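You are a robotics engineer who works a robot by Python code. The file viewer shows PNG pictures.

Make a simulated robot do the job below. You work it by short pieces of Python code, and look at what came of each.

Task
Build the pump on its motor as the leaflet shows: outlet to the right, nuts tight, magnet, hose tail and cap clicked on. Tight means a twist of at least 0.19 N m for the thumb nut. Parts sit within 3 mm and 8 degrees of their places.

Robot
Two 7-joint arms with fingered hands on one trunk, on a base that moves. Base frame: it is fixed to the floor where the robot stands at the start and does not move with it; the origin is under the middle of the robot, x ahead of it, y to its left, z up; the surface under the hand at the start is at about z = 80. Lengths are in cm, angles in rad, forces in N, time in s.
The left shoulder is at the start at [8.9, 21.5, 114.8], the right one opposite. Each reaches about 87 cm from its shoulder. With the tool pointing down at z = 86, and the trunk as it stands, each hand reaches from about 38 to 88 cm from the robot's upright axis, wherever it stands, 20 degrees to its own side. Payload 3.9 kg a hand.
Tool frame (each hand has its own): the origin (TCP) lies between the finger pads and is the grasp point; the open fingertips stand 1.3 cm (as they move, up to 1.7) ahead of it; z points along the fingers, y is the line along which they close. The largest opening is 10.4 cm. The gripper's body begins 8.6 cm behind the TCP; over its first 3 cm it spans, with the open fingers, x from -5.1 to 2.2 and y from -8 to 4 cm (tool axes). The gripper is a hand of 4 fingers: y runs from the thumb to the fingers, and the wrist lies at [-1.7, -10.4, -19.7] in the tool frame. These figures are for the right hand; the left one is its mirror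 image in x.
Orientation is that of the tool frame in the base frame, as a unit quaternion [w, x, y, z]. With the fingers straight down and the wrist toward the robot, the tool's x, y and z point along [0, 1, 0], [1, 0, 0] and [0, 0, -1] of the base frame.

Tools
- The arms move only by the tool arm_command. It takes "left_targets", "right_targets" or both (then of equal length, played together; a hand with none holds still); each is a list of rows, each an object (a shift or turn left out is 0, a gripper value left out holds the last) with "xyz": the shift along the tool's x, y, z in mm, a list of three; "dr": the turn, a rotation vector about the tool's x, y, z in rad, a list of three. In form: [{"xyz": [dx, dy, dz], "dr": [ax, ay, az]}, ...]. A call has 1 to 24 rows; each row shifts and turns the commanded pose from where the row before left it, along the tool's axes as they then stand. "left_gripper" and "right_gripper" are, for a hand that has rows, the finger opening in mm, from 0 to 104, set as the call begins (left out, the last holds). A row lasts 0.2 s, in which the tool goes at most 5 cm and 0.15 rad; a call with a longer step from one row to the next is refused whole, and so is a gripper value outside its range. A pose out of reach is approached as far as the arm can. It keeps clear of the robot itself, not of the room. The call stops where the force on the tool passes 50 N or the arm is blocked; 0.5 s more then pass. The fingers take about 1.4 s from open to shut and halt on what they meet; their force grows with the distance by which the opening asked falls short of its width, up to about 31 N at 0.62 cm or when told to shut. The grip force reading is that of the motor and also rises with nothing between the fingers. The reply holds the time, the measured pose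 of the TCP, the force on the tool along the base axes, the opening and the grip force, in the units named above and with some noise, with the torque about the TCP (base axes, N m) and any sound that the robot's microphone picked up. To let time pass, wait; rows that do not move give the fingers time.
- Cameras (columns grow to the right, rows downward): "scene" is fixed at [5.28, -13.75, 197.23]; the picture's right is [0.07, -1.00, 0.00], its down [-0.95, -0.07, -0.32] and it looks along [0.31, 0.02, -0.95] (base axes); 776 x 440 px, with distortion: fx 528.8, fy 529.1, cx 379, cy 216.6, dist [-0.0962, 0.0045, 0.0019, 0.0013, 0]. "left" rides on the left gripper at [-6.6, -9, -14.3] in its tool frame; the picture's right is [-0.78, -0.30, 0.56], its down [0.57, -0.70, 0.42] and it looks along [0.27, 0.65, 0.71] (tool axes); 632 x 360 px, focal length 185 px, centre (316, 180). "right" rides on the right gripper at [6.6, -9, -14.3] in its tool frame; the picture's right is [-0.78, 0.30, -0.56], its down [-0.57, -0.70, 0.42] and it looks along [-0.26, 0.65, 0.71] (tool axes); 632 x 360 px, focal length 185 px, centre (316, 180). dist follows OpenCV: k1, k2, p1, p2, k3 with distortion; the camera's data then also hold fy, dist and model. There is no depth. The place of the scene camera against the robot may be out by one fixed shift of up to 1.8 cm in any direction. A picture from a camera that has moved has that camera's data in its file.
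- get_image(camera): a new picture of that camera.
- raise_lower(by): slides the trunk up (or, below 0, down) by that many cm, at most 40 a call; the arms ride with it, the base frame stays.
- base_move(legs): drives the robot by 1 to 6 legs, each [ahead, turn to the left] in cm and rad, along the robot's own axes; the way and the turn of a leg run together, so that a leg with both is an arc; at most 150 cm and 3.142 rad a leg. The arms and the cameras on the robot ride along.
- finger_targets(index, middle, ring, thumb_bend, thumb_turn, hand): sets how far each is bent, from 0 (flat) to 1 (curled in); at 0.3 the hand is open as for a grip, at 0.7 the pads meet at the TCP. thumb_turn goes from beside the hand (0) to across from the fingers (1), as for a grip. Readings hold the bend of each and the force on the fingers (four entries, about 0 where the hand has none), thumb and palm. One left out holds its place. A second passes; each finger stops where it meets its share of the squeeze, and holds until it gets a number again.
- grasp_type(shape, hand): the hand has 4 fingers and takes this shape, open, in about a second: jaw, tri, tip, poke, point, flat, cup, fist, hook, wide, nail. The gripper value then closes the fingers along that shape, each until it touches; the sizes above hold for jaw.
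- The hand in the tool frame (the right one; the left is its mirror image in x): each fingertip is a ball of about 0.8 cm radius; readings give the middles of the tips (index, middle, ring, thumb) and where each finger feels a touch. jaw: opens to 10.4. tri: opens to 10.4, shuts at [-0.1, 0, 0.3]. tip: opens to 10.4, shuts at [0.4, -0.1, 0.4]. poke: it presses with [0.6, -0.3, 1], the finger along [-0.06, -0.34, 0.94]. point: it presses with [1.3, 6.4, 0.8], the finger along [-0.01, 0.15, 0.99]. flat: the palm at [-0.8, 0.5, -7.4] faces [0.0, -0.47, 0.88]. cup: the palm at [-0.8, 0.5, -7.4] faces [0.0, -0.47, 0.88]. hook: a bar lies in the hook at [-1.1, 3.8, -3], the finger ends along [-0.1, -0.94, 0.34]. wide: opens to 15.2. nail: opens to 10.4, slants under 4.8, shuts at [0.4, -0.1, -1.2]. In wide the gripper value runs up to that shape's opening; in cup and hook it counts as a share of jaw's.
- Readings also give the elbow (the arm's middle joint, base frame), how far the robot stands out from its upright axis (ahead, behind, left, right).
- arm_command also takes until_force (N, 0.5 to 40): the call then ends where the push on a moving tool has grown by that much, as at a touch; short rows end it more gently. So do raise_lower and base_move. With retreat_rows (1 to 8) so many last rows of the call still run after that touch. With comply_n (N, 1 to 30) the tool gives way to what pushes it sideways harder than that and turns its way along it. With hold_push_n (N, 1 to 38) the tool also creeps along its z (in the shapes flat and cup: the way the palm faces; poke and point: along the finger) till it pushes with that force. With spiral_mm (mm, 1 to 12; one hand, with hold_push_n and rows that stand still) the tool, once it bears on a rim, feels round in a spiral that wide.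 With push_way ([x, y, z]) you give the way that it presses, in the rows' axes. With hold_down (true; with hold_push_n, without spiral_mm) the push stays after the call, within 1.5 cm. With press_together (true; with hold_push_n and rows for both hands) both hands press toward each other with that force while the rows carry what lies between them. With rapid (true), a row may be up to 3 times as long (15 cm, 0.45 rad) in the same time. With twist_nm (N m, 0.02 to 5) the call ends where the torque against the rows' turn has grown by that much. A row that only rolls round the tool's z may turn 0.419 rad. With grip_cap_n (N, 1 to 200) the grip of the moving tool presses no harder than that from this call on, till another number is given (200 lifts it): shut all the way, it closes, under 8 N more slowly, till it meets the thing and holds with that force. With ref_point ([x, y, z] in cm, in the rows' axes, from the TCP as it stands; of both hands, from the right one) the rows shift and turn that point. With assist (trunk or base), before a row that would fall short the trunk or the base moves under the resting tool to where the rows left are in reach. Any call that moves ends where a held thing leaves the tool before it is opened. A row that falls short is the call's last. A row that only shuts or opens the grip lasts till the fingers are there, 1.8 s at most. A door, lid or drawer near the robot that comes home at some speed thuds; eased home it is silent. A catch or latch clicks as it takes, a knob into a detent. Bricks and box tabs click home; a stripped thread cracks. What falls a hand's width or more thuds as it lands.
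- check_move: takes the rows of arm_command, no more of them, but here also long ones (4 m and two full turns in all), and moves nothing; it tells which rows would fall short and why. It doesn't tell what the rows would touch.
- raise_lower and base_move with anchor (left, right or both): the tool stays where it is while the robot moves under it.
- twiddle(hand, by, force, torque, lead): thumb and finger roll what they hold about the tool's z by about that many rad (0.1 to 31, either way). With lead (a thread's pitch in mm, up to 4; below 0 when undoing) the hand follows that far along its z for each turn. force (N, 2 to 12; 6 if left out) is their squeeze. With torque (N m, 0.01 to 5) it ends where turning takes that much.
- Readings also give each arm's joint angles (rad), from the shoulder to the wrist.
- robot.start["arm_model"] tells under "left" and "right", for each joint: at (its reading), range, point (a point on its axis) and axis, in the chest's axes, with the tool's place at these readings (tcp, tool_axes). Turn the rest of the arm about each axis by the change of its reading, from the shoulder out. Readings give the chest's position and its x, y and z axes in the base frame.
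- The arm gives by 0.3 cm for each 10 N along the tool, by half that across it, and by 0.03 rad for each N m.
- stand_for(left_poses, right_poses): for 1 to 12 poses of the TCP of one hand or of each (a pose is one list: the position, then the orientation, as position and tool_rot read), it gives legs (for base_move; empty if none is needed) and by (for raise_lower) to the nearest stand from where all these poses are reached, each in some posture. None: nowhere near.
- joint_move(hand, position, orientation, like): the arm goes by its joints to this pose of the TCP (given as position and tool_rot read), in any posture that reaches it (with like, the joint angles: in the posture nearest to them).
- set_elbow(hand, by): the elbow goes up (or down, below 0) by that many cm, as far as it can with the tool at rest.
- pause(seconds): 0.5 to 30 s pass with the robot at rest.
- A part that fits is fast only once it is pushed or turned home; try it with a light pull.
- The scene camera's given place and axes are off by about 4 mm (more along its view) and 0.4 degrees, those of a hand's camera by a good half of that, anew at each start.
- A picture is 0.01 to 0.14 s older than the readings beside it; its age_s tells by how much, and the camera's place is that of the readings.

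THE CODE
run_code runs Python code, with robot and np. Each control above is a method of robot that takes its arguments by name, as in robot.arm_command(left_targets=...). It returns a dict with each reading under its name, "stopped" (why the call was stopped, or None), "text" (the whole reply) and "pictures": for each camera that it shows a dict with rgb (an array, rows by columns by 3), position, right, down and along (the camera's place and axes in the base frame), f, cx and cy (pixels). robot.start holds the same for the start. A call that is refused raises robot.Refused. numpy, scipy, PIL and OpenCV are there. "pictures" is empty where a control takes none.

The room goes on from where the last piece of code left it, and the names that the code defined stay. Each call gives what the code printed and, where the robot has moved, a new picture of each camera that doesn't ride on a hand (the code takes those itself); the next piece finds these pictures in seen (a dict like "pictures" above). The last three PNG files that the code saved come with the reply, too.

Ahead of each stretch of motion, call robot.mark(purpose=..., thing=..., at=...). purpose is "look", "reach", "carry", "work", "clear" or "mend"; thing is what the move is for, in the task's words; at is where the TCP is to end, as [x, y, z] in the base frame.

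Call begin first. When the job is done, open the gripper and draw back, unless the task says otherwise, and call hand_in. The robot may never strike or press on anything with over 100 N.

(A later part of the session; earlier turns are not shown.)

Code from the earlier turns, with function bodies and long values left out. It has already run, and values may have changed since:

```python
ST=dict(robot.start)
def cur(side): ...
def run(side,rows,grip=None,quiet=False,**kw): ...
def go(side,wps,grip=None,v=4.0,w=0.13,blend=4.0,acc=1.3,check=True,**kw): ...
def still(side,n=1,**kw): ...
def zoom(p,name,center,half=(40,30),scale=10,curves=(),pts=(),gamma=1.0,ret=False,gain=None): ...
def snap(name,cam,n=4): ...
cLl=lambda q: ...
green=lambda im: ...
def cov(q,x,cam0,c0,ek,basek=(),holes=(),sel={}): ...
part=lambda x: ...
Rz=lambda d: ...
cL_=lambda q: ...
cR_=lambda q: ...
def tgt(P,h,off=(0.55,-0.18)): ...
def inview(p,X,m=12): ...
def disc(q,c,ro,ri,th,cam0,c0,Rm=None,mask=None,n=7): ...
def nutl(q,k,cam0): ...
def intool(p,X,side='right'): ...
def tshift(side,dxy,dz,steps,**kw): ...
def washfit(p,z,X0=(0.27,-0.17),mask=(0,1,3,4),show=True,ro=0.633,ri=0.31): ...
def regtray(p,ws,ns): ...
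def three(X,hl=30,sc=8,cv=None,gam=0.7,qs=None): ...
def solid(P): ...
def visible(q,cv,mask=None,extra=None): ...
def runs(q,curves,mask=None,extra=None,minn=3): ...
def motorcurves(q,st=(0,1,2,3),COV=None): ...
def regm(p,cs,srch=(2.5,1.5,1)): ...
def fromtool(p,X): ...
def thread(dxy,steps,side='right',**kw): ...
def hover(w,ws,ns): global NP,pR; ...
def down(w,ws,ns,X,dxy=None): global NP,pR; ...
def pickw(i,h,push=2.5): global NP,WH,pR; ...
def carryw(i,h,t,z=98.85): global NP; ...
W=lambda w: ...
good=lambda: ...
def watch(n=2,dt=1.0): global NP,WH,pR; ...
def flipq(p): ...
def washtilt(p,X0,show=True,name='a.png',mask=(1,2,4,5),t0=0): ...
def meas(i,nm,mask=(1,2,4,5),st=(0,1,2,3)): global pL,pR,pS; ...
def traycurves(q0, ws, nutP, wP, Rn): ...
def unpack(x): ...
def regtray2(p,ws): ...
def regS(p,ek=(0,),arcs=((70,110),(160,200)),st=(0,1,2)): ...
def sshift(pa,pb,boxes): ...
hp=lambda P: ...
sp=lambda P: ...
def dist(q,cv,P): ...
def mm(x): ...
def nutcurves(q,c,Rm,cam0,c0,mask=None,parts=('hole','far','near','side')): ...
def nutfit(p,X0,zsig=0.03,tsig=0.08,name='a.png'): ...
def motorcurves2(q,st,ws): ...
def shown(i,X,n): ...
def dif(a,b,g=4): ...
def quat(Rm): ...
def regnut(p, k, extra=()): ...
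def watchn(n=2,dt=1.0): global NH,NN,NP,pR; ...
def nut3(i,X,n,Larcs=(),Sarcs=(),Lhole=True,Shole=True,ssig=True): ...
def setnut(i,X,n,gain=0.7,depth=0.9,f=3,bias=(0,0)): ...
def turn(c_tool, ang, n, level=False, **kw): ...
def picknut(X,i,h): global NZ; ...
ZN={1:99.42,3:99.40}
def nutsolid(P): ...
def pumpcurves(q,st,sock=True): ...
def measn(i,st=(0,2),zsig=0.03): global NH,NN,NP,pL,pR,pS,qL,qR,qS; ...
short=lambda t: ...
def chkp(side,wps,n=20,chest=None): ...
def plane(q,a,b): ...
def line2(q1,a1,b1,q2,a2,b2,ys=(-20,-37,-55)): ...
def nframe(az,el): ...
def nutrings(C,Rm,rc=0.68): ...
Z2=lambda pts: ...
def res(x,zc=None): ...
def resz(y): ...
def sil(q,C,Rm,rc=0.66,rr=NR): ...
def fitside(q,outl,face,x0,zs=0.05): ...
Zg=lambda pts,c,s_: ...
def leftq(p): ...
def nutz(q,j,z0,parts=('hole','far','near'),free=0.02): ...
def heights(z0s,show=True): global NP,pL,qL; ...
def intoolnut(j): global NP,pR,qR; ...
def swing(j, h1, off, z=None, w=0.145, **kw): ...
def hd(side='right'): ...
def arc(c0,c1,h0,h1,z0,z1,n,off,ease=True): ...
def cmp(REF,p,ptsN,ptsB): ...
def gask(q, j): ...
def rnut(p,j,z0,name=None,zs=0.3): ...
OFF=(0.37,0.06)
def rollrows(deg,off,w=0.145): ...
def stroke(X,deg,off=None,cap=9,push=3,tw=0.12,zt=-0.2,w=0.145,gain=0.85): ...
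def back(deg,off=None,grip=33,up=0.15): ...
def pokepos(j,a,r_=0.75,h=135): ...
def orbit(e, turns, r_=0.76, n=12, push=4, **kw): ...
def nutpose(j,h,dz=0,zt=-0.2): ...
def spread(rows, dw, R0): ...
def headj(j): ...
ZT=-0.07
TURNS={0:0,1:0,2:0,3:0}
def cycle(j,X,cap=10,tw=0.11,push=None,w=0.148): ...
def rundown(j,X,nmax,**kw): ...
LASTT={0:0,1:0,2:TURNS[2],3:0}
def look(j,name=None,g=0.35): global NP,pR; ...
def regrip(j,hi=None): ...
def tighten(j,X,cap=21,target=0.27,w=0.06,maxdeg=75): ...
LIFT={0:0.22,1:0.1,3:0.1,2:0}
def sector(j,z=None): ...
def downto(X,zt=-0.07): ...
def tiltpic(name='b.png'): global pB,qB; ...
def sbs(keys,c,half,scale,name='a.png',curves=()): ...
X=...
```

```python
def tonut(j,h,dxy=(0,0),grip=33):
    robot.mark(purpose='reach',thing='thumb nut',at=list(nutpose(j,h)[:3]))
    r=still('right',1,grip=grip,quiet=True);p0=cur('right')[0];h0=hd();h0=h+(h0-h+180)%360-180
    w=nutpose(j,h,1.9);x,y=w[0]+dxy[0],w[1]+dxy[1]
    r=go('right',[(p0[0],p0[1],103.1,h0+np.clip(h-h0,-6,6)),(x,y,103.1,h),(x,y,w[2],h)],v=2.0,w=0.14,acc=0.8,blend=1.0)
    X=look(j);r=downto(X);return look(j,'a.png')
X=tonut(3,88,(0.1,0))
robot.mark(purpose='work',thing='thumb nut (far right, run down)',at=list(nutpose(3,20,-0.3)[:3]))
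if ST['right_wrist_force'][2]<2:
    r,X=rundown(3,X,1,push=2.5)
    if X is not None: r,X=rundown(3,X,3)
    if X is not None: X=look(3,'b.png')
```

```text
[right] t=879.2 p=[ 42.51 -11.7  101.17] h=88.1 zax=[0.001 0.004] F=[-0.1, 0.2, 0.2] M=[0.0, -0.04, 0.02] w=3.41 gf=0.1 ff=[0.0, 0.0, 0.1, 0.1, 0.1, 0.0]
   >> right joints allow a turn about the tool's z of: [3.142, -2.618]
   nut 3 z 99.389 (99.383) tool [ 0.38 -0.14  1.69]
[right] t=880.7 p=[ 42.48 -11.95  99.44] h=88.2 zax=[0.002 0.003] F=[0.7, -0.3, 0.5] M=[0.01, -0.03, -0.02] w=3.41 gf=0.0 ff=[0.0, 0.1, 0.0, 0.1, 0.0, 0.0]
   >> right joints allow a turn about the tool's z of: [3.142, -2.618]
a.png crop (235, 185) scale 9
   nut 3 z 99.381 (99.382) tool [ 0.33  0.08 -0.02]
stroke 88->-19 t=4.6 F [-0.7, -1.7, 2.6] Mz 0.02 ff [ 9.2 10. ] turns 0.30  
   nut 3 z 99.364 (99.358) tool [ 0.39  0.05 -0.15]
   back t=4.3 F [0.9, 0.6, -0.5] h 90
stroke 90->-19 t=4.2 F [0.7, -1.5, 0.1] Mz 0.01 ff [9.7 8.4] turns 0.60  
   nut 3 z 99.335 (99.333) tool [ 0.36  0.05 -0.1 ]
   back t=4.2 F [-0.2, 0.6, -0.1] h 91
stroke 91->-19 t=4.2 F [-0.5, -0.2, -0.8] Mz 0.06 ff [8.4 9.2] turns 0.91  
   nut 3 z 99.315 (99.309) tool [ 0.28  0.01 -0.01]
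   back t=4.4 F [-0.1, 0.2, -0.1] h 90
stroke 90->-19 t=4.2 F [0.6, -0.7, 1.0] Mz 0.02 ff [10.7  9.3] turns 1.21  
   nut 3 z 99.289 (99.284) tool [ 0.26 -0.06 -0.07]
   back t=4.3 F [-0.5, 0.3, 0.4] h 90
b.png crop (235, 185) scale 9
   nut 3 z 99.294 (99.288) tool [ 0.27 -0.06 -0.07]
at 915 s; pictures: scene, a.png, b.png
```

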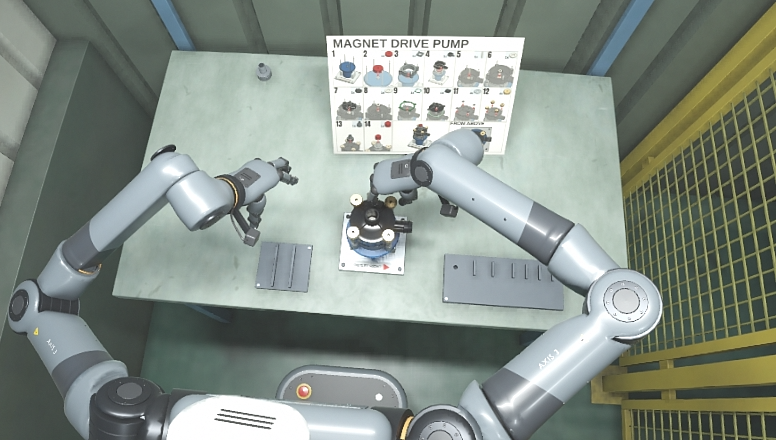

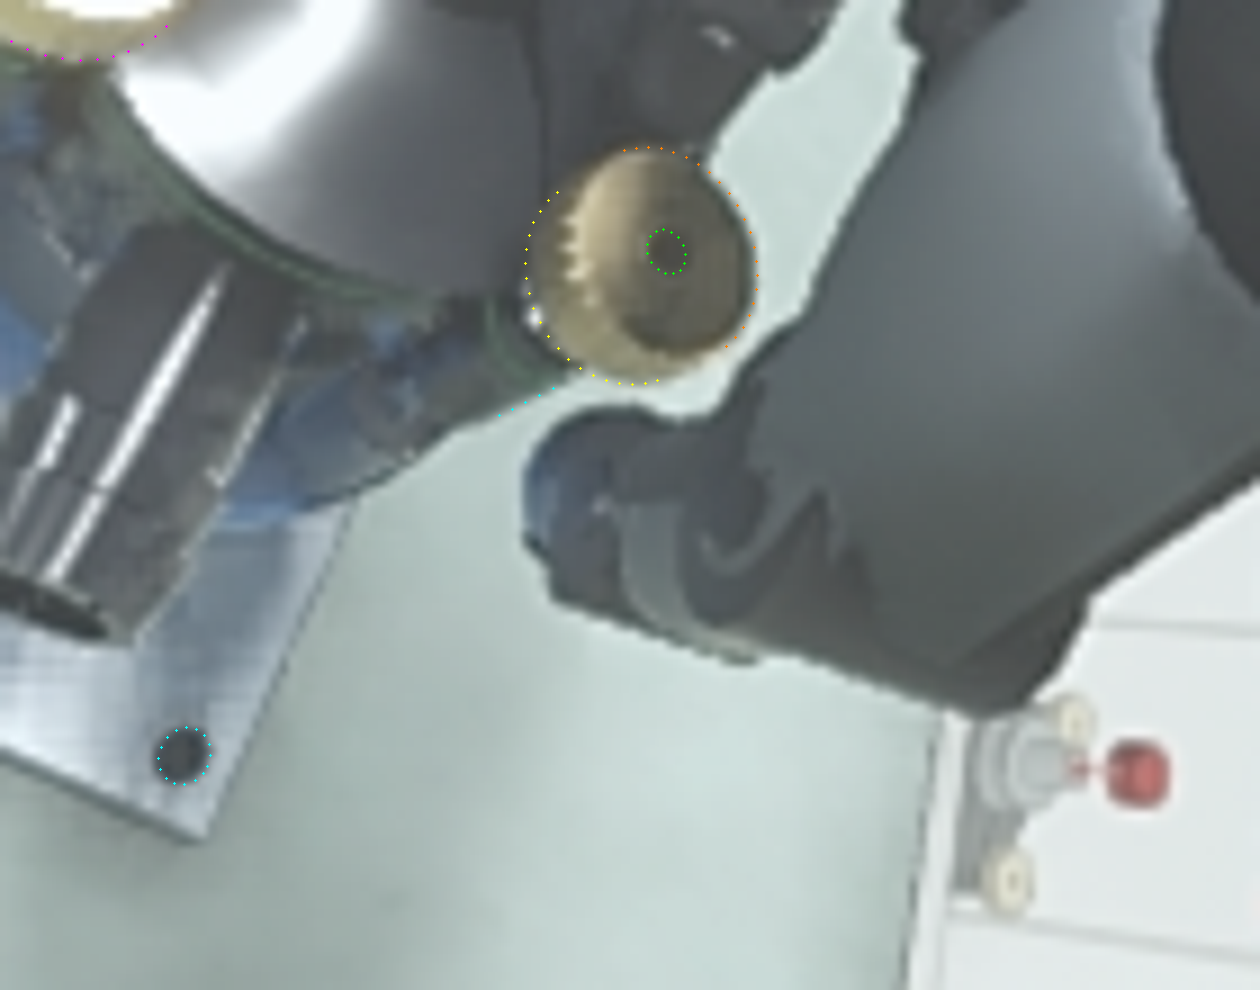

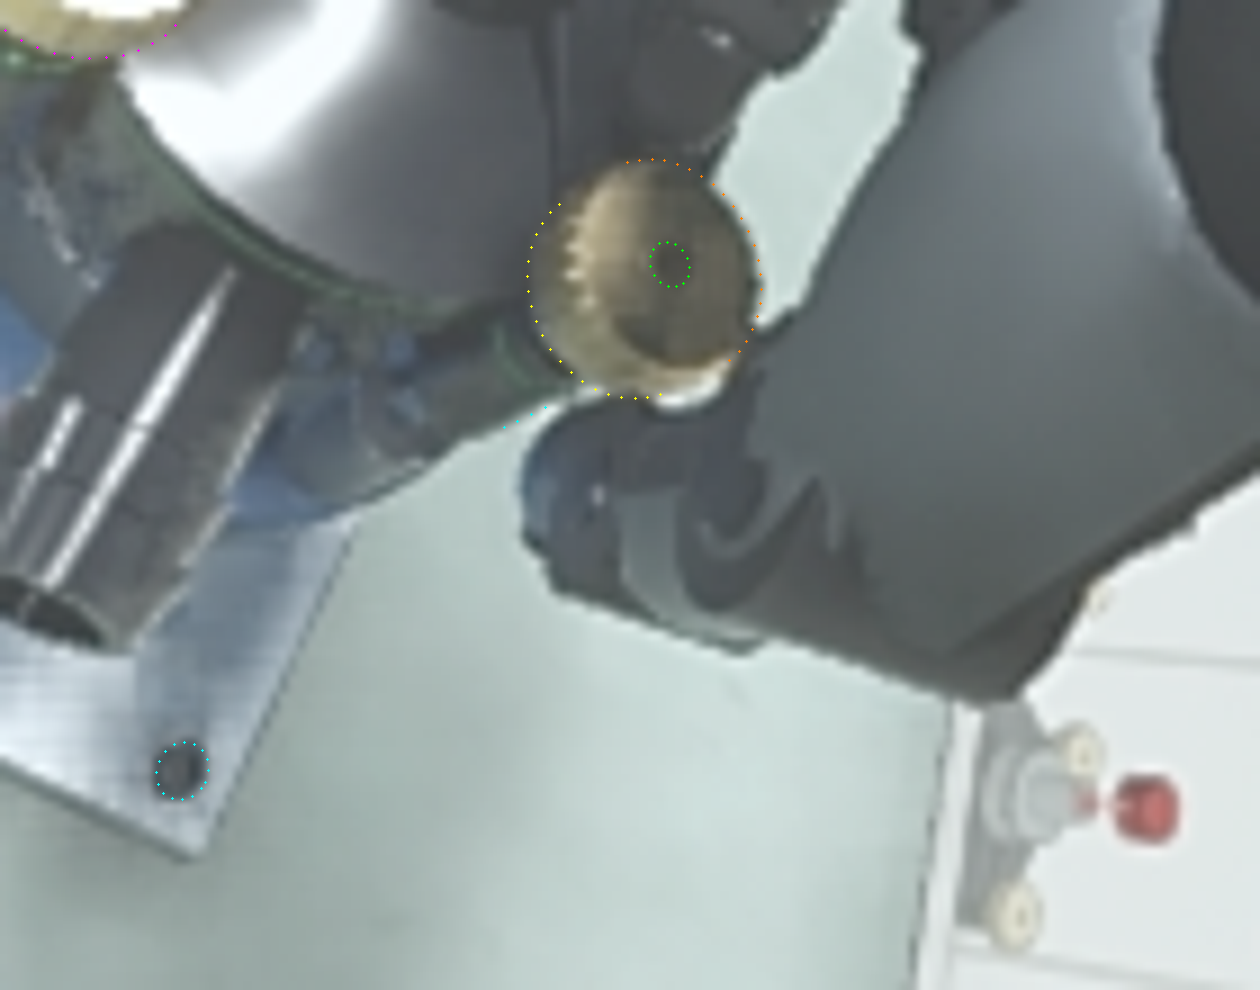

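```python
r,X=rundown(3,X,7,tw=0.10)
```

```text
stroke 90->-19 t=4.0 F [3.0, -0.3, -0.1] Mz 0.05 ff [11.2  8.9] turns 1.51  
   nut 3 z 99.309 (99.277) tool [ 0.22  0.04 -0.07]
   back t=4.3 F [-0.2, 0.6, -0.3] h 88
stroke 88->-19 t=4.0 F [2.0, 0.7, -1.2] Mz 0.01 ff [10.6  8.6] turns 1.81  
   nut 3 z 99.256 (99.252) tool [ 0.25 -0.02 -0.01]
   back t=4.3 F [0.3, 0.0, -0.7] h 88
stroke 88->-17 t=4.1 F [1.6, 1.2, 0.1] Mz 0.03 ff [9.2 7.2] turns 2.10  
   nut 3 z 99.236 (99.230) tool [ 0.17 -0.03  0.04]
   back t=4.3 F [0.9, 0.3, -0.4] h 87
stroke 86->-16 t=4.6 F [-1.7, -2.0, 0.5] Mz 0.06 ff [7.8 9.6] turns 2.39  
   nut 3 z 99.229 (99.213) tool [ 0.42 -0.01 -0.1 ]
   back t=4.0 F [0.0, 0.6, -0.2] h 85
stroke 85->-15 t=4.1 F [0.3, -1.2, 0.2] Mz 0.01 ff [10.2  9. ] turns 2.66  
   nut 3 z 99.194 (99.190) tool [ 0.34  0.09 -0.04]
   back t=4.1 F [-0.7, 0.5, -0.1] h 84
stroke 84->-14 t=3.7 F [1.5, -0.3, 1.0] Mz -0.01 ff [10.4  9.1] turns 2.94  
   nut 3 z 99.194 (99.176) tool [ 0.27  0.04 -0.05]
   back t=4.0 F [-0.7, -0.2, -0.7] h 83
stroke 83->-13 t=3.7 F [0.9, 1.6, -1.0] Mz 0.02 ff [4.5 3.2] turns 3.20  
   nut 3 z 99.137 (99.146) tool [0.25 0.02 0.04]
   back t=4.1 F [-0.1, 0.4, -0.3] h 82
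at 972 s; pictures: scene
```

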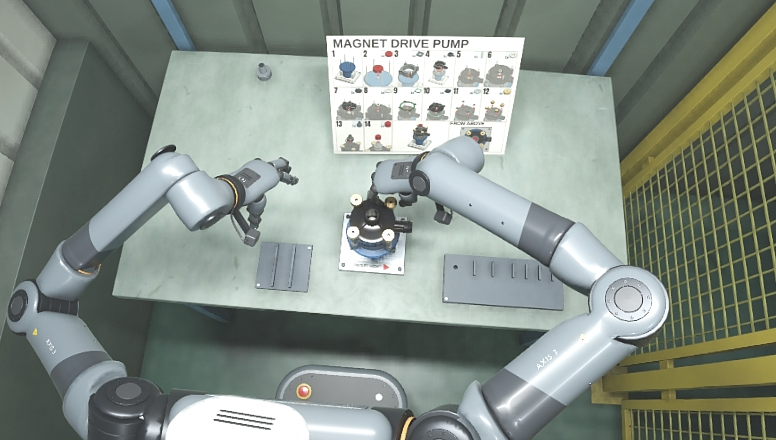

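```python
r,X=rundown(3,X,8,tw=0.10)
tiltpic()
```

```text
stroke 82->-11 t=3.7 F [0.7, -0.2, 2.3] Mz 0.0 ff [6.7 5.2] turns 3.46  
   nut 3 z 99.145 (99.131) tool [ 0.25 -0.02 -0.11]
   back t=3.8 F [-0.1, 0.3, 0.9] h 81
stroke 81->-11 t=3.6 F [2.6, 0.5, -0.1] Mz 0.03 ff [10.3  8.2] turns 3.72  
   nut 3 z 99.143 (99.120) tool [ 0.26  0.05 -0.08]
   back t=3.9 F [-0.2, -0.5, 0.5] h 80
stroke 80->-11 t=3.6 F [-0.9, 1.4, -0.2] Mz 0.05 ff [9.  9.9] turns 3.97  
   nut 3 z 99.127 (99.108) tool [ 0.23 -0.05 -0.11]
   back t=3.8 F [-0.3, -0.1, -0.5] h 80
stroke 80->-10 t=3.7 F [2.1, 1.9, -0.4] Mz 0.1 ff [10.3  9. ] turns 4.22  
   nut 3 z 99.109 (99.093) tool [ 0.32  0.06 -0.05]
   back t=3.8 F [-0.3, -0.5, -0.4] h 79
stroke 79->39 t=3.1 F [0.4, -0.2, 0.6] Mz 0.07 ff [11.1 10.6] turns 4.33 stopped in row 8 (right hand): the torque grew by the amount asked; the commanded pose is now the measured one 
b.png crop (370, 54) scale 10
at 1005 s; pictures: scene, b.png
```

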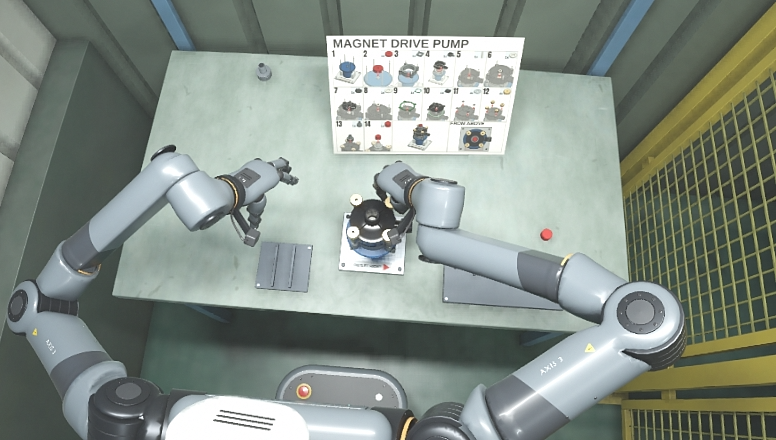

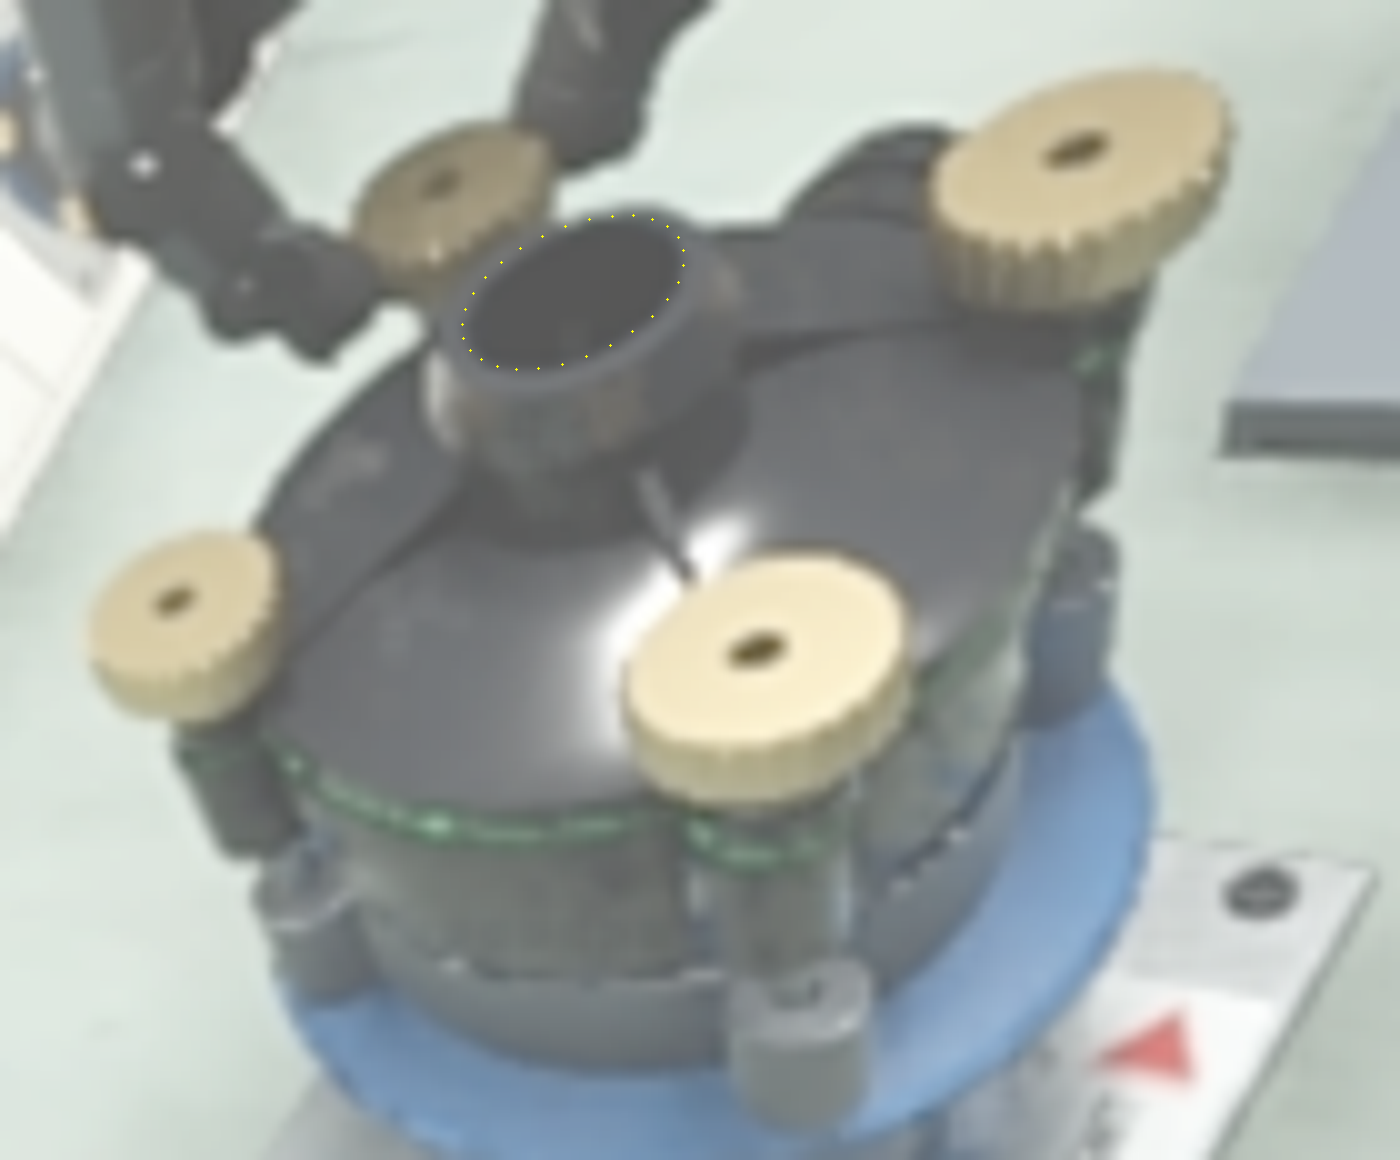

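```python
ZN[3]=99.06;LASTT[3]=TURNS[3]
X=tonut(1,90,(0.05,0))
robot.mark(purpose='work',thing='thumb nut (near left, run down)',at=list(nutpose(1,20,-0.3)[:3]))
_sector=sector
def sector(j,z=None):
    lo,hi=_sector(j,z);return (max(lo,-16),hi) if j==1 else (lo,hi)
if ST['right_wrist_force'][2]<2:
    r,X=rundown(1,X,1,push=2.5)
    if X is not None: r,X=rundown(1,X,2)
    if X is not None: X=look(1,'b.png')
```

```text
[right] t=1009.6 p=[ 35.56  -4.91 101.13] h=89.7 zax=[-0. -0.] F=[0.1, -0.5, 0.1] M=[0.01, 0.0, 0.02] w=3.27 gf=0.0 ff=[0.0, 0.0, 0.0, 0.0, 0.0, 0.0]
   >> right joints allow a turn about the tool's z of: [0.175, -2.967]
   nut 1 z 99.347 (99.362) tool [0.42 0.06 1.7 ]
[right] t=1010.9 p=[35.63 -4.9  99.36] h=89.6 zax=[0. 0.] F=[0.2, 0.6, -1.3] M=[-0.04, 0.04, 0.02] w=3.29 gf=0.0 ff=[0.0, 0.0, 0.1, 0.1, 0.0, 0.0]
   >> right joints allow a turn about the tool's z of: [0.175, -2.967]
a.png crop (235, 185) scale 9
   nut 1 z 99.320 (99.347) tool [ 0.41  0.06 -0.07]
stroke 90->-16 t=4.7 F [1.2, -2.0, 3.2] Mz 0.02 ff [10.7  9.8] turns 0.29  
   nut 1 z 99.301 (99.314) tool [ 0.34 -0.01 -0.1 ]
   back t=4.8 F [-1.1, 0.1, 2.1] h 93
stroke 93->-16 t=3.9 F [-1.3, -1.6, 0.3] Mz 0.01 ff [ 8.7 10. ] turns 0.60  
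   nut 1 z 99.303 (99.292) tool [ 0.35 -0.05 -0.08]
   back t=4.2 F [0.5, -0.8, 0.3] h 93
stroke 93->-16 t=4.4 F [-0.2, -2.0, -0.1] Mz 0.03 ff [ 9.4 10.1] turns 0.90  
   nut 1 z 99.235 (99.254) tool [ 0.3   0.06 -0.03]
   back t=4.3 F [-0.4, 0.3, 1.0] h 92
b.png crop (235, 185) scale 9
   nut 1 z 99.235 (99.248) tool [ 0.3   0.06 -0.02]
at 1037 s; pictures: scene, a.png, b.png
```

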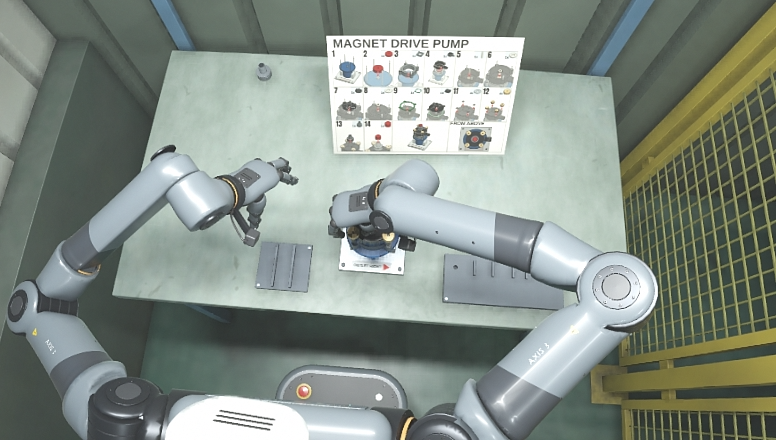

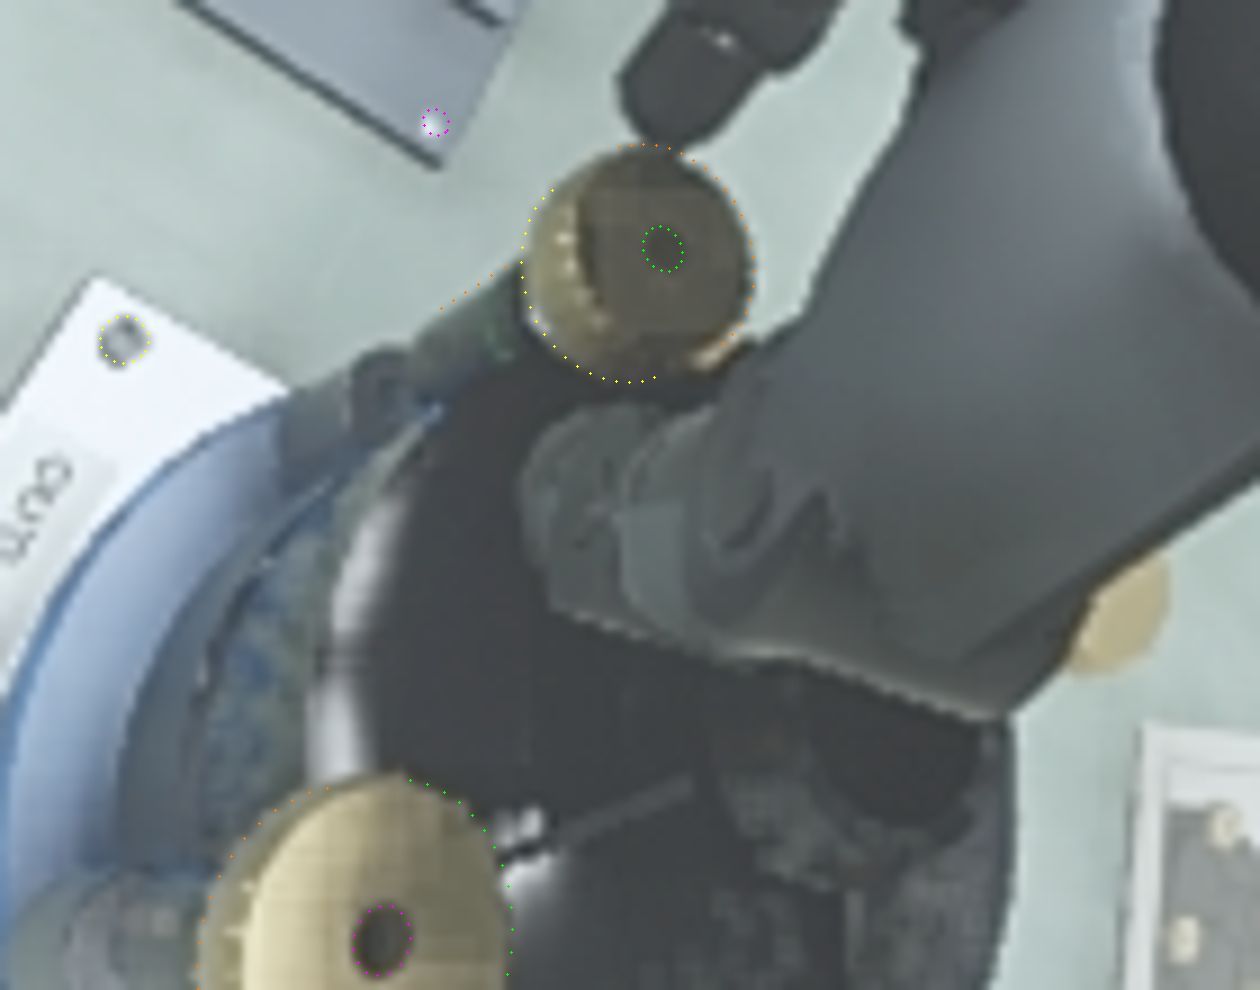

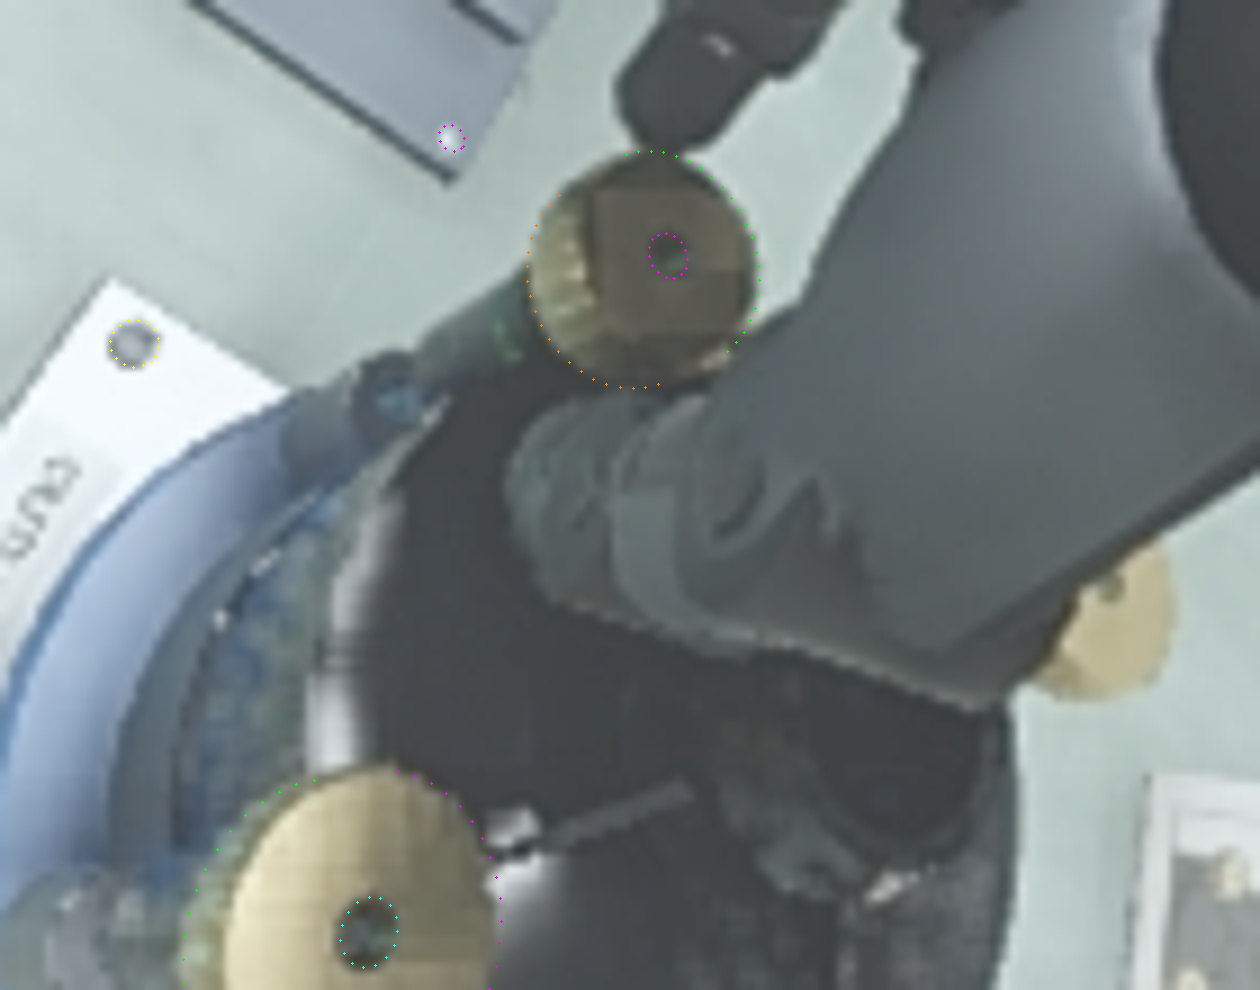

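```python
r,X=rundown(1,X,7,tw=0.10)
```

```text
stroke 92->-16 t=4.2 F [2.0, -0.2, -0.2] Mz 0.03 ff [10.9  9.6] turns 1.20  
   nut 1 z 99.197 (99.212) tool [ 0.28 -0.04 -0.1 ]
   back t=4.4 F [-0.1, 1.1, 2.0] h 90
stroke 90->-16 t=3.9 F [2.3, -1.3, -0.7] Mz -0.01 ff [7.4 6.2] turns 1.49  
   nut 1 z 99.191 (99.188) tool [ 0.28 -0.01 -0.05]
   back t=4.3 F [-0.3, -1.2, 0.3] h 88
stroke 88->-16 t=3.6 F [0.9, -1.8, 0.5] Mz 0.02 ff [9.2 8.6] turns 1.78  
   nut 1 z 99.179 (99.168) tool [ 0.31 -0.08 -0.04]
   back t=4.1 F [0.3, -1.1, 0.1] h 86
stroke 86->-16 t=3.9 F [2.4, -1.6, 1.1] Mz 0.01 ff [9.3 8.8] turns 2.06  
   nut 1 z 99.191 (99.159) tool [ 0.23 -0.01 -0.06]
   back t=4.1 F [0.8, 0.2, 0.4] h 85
stroke 85->-15 t=3.8 F [3.1, -0.1, -0.6] Mz 0.0 ff [11.   8.7] turns 2.34  
   nut 1 z 99.160 (99.143) tool [ 0.32  0.   -0.01]
   back t=4.2 F [0.5, -0.9, -0.7] h 85
stroke 85->-14 t=4.1 F [2.4, 0.4, -0.1] Mz 0.01 ff [11.1  8.8] turns 2.62  
   nut 1 z 99.114 (99.117) tool [ 0.17 -0.03  0.05]
   back t=4.0 F [1.2, 0.1, 1.0] h 84
stroke 84->-13 t=4.2 F [-0.7, -1.6, 0.2] Mz 0.02 ff [7.5 8.8] turns 2.89  
   nut 1 z 99.116 (99.101) tool [ 0.41  0.04 -0.  ]
   back t=4.0 F [0.0, 0.7, -0.3] h 82
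at 1094 s; pictures: scene
```

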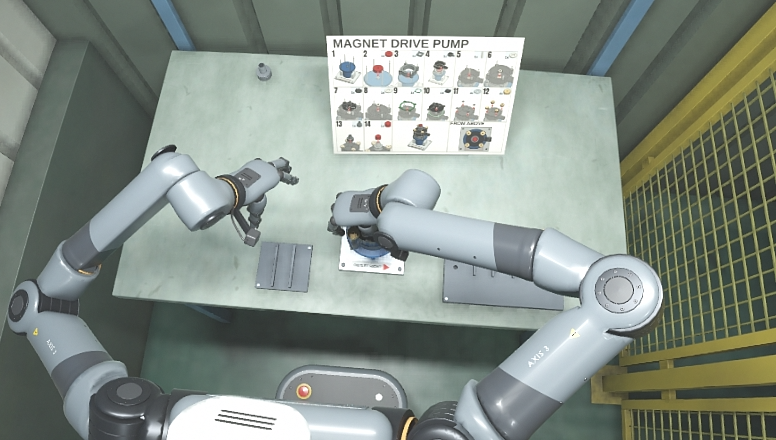

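```python
r,X=rundown(1,X,8,tw=0.10)
tiltpic()
```

```text
stroke 82->-12 t=4.0 F [0.3, -3.2, 1.8] Mz 0.02 ff [6.6 7.3] turns 3.15  
   nut 1 z 99.075 (99.076) tool [ 0.36  0.02 -0.08]
   back t=3.9 F [0.2, -0.3, 0.7] h 82
stroke 82->-11 t=4.0 F [0.5, -2.6, -0.4] Mz 0.08 ff [ 8.9 10. ] turns 3.41  
   nut 1 z 99.100 (99.069) tool [ 0.4  -0.06 -0.16]
   back t=3.9 F [-0.3, 0.1, 1.1] h 81
stroke 81->-11 t=3.5 F [1.4, 0.7, 0.1] Mz 0.03 ff [8.8 7.1] turns 3.66  
   nut 1 z 99.092 (99.063) tool [ 0.31  0.1  -0.16]
   back t=3.9 F [0.3, -0.3, 0.2] h 80
stroke 80->-10 t=3.6 F [1.4, 0.1, 1.3] Mz 0.02 ff [5.8 4.6] turns 3.91  
   nut 1 z 99.041 (99.040) tool [ 0.33  0.05 -0.08]
   back t=4.0 F [-0.3, -0.2, 0.1] h 80
stroke 80->-9 t=3.4 F [1.0, 0.0, 0.2] Mz 0.08 ff [9.5 8.1] turns 4.16  
   nut 1 z 99.045 (99.027) tool [ 0.17  0.04 -0.11]
   back t=4.0 F [0.4, 0.3, 0.3] h 80
stroke 80->18 t=4.0 F [1.9, -2.3, 0.3] Mz 0.09 ff [11.2 12.4] turns 4.33 stopped in row 10 (right hand): the torque grew by the amount asked; the commanded pose is now the measured one 
b.png crop (370, 54) scale 10
at 1136 s; pictures: scene, b.png
```

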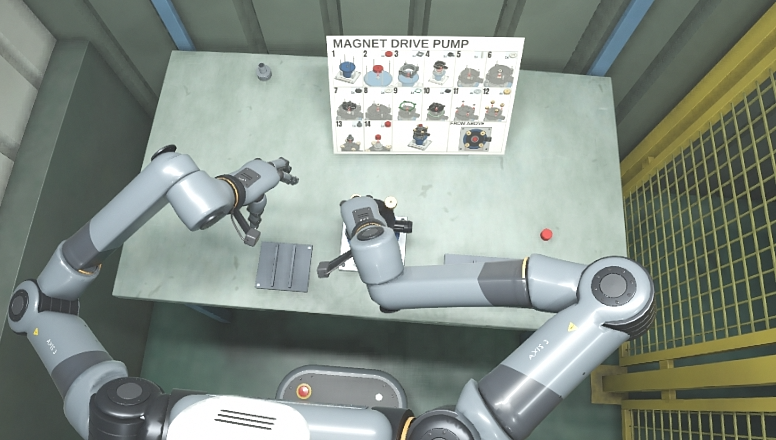

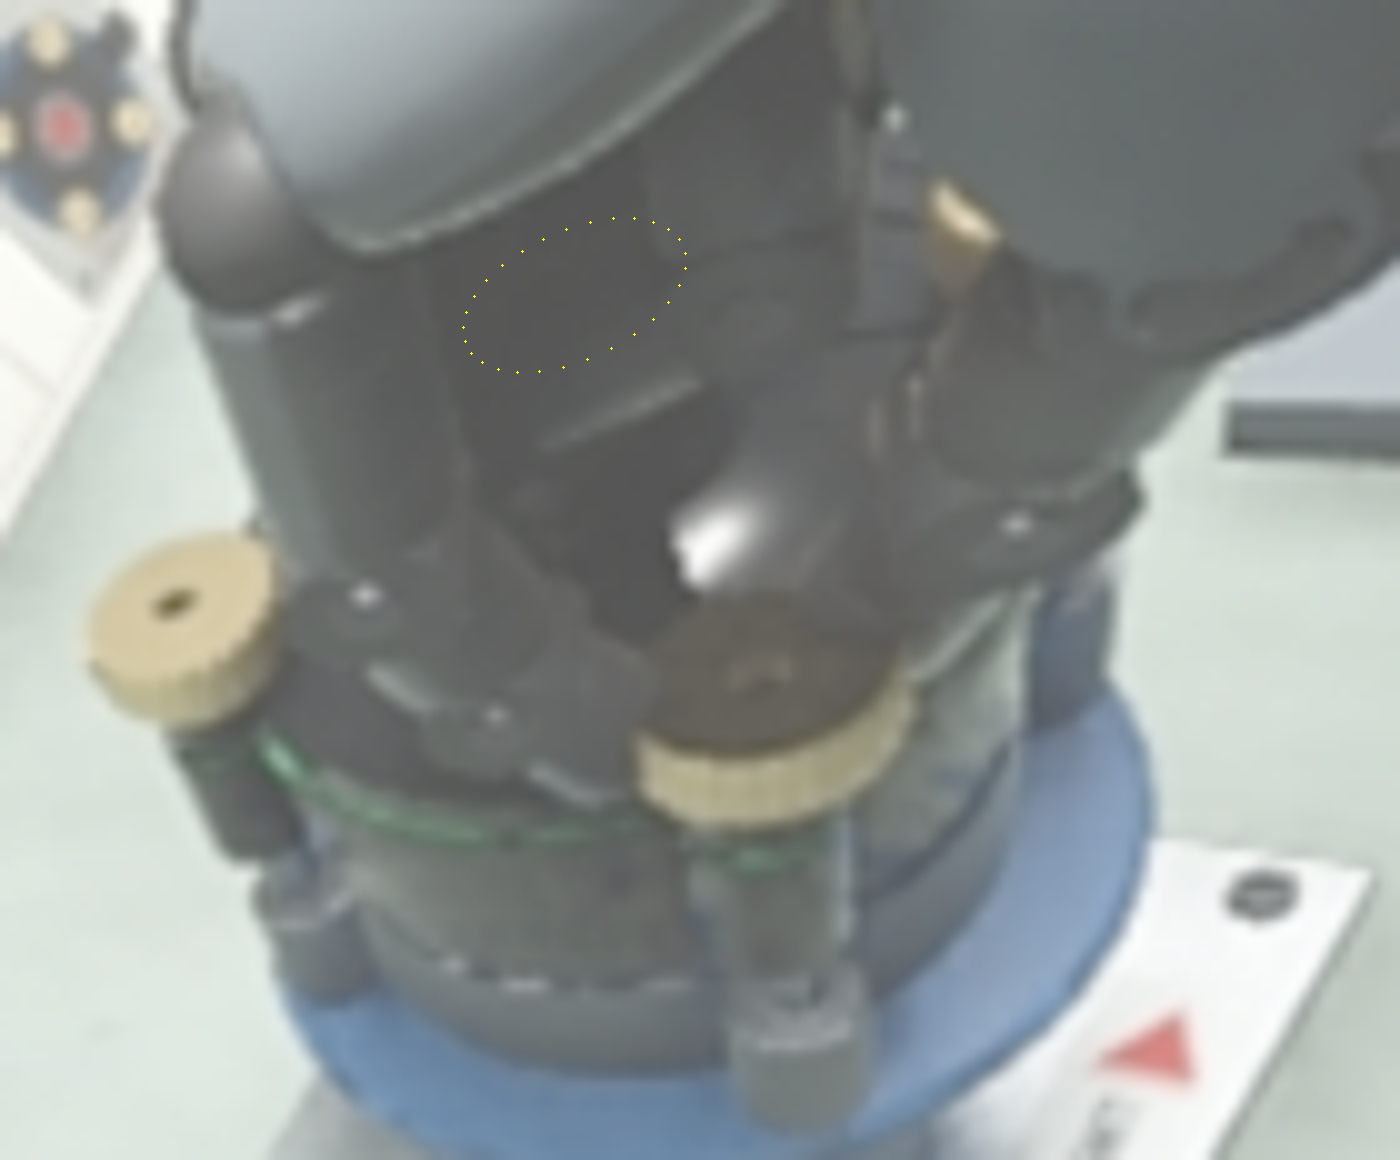

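```python
def mznut():
    # twist about the nut's axis (which lies about 0.45 cm along tool x)
    R0=cur('right')[1];r_=R0[:2,0]*0.0045;F=ST['right_wrist_force'];return ST['right_moment'][2]-(r_[0]*F[1]-r_[1]*F[0])
def tighten(j,X,cap=27,target=0.31,w=0.085,chunk=4):
    R0=cur('right')[1];d=np.array([X[0]-(OFF[0]-0.1),X[1]-OFF[1],X[2]-(ZT-0.06)])
    if np.abs(d).max()>0.1: run('right',[{'xyz':[float(v*8.5) for v in d]}],quiet=True)
    r=still('right',1,grip=0,grip_cap_n=cap,quiet=True)
    for i in range(5):
        if ST['right_finger_force']>0.8*cap:break
        r=still('right',1,quiet=True)
    print('gripped',ST['right_finger_force'],'Mz0',ST['right_moment'][2],ST['right_wrist_force'],ST.get('right_touch'))
    lo,hi=sector(j,ZN[j]-0.03);h0=headj(j);rows=spread(rollrows(h0-lo,OFF,w),[0,0,-0.02],R0);done=False
    for k in range(0,len(rows),chunk):
        m=ST['right_moment'][2]
        r=run('right',rows[k:k+chunk],quiet=True,twist_nm=float(max(0.05,target+0.02-m)))
        print('  h %.0f Mz %.2f (nut %.3f)'%(headj(j),ST['right_moment'][2],mznut()),ST['right_wrist_force'],np.array(ST['right_finger forces'])[[0,4]],ST['right_grip_width'],r['stopped'] or '',r.get('heard',''))
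        if mznut()>=target-0.02 or (r['stopped'] and mznut()>target-0.05): done=True;break
        if r['stopped'] or np.linalg.norm(ST['right_wrist_force'])>18:break
    TURNS[j]+=(h0-headj(j))/360;print('turns',TURNS[j],ST.get('right_touch'));return done
robot.mark(purpose='work',thing='thumb nut (near left, tighten)',at=list(nutpose(1,20,0.1)[:3]))
X=regrip(1);done=tighten(1,X)
```

```text
nut 1 z 99.034 (99.020) tool [0.6  0.12 0.01]
gripped 26.9 Mz0 -0.04 [-2.9, 1.3, 0.1] [[0.73, 1.09, 0.23], None, None, [-0.18, -1.2, 0.23]]
  h 63 Mz 0.14 (nut 0.139) [-4.1, 1.8, -1.2] [28.3 25.5] 1.44  
  h 45 Mz 0.20 (nut 0.205) [-1.2, 2.8, -0.4] [29.4 27.2] 1.43  
  h 27 Mz -0.02 (nut 0.010) [-3.2, 21.0, -0.3] [ 0.  27.4] 1.21  
turns 4.482185833128598 [None, None, None, [0.72, 0.05, -0.02]]
at 1146 s; pictures: scene
```

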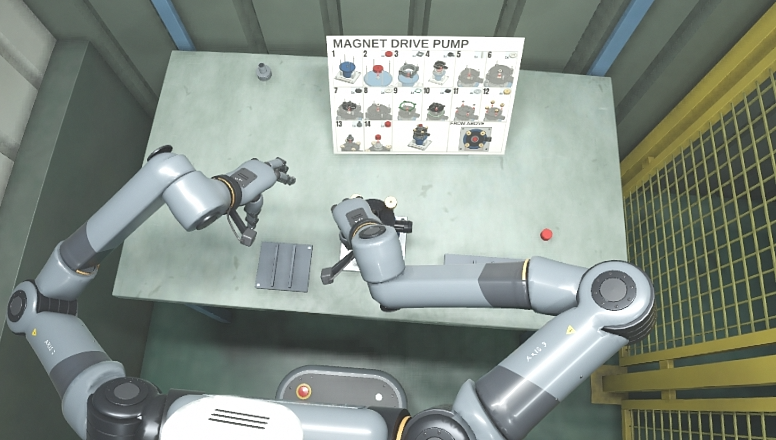

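```python
print(ST['right_fingertips'],cur('right')[0])
robot.mark(purpose='mend',thing='thumb nut (pinch slid off)',at=[35.3,-4.8,102.8])
r=still('right',1,grip=34);print(ST['right_fingertips'])
pR=snap('Rk3','right',n=8);zoom(pR,'a.png',(305,220),half=(50,40),scale=10,gamma=0.7);tiltpic()
```

```text
[[0.71, 0.78, 0.22], [-1.13, -0.32, -5.71], [-2.93, -0.34, -6.38], [1.27, -0.12, -0.29]] [34.842 -4.253 98.984]
[right] t=1148.1 p=[34.77 -4.13 99.13] h=26.8 zax=[0.006 0.007] F=[-0.97, 3.04, -0.18] M=[-0.02, 0.02, 0.0] w=3.51 gf=0.0 ff=[0.1, 0.0, 0.1, 0.0, 0.0, 0.1]
   >> right joints allow a turn about the tool's z of: [1.396, -0.698]
[[0.93, 2.39, 0.43], [-1.06, -0.38, -4.63], [-3.04, -0.69, -5.4], [-0.01, -2.54, 0.31]]
a.png crop (255, 180) scale 10
b.png crop (370, 54) scale 10
at 1148 s; pictures: scene, a.png, b.png
```

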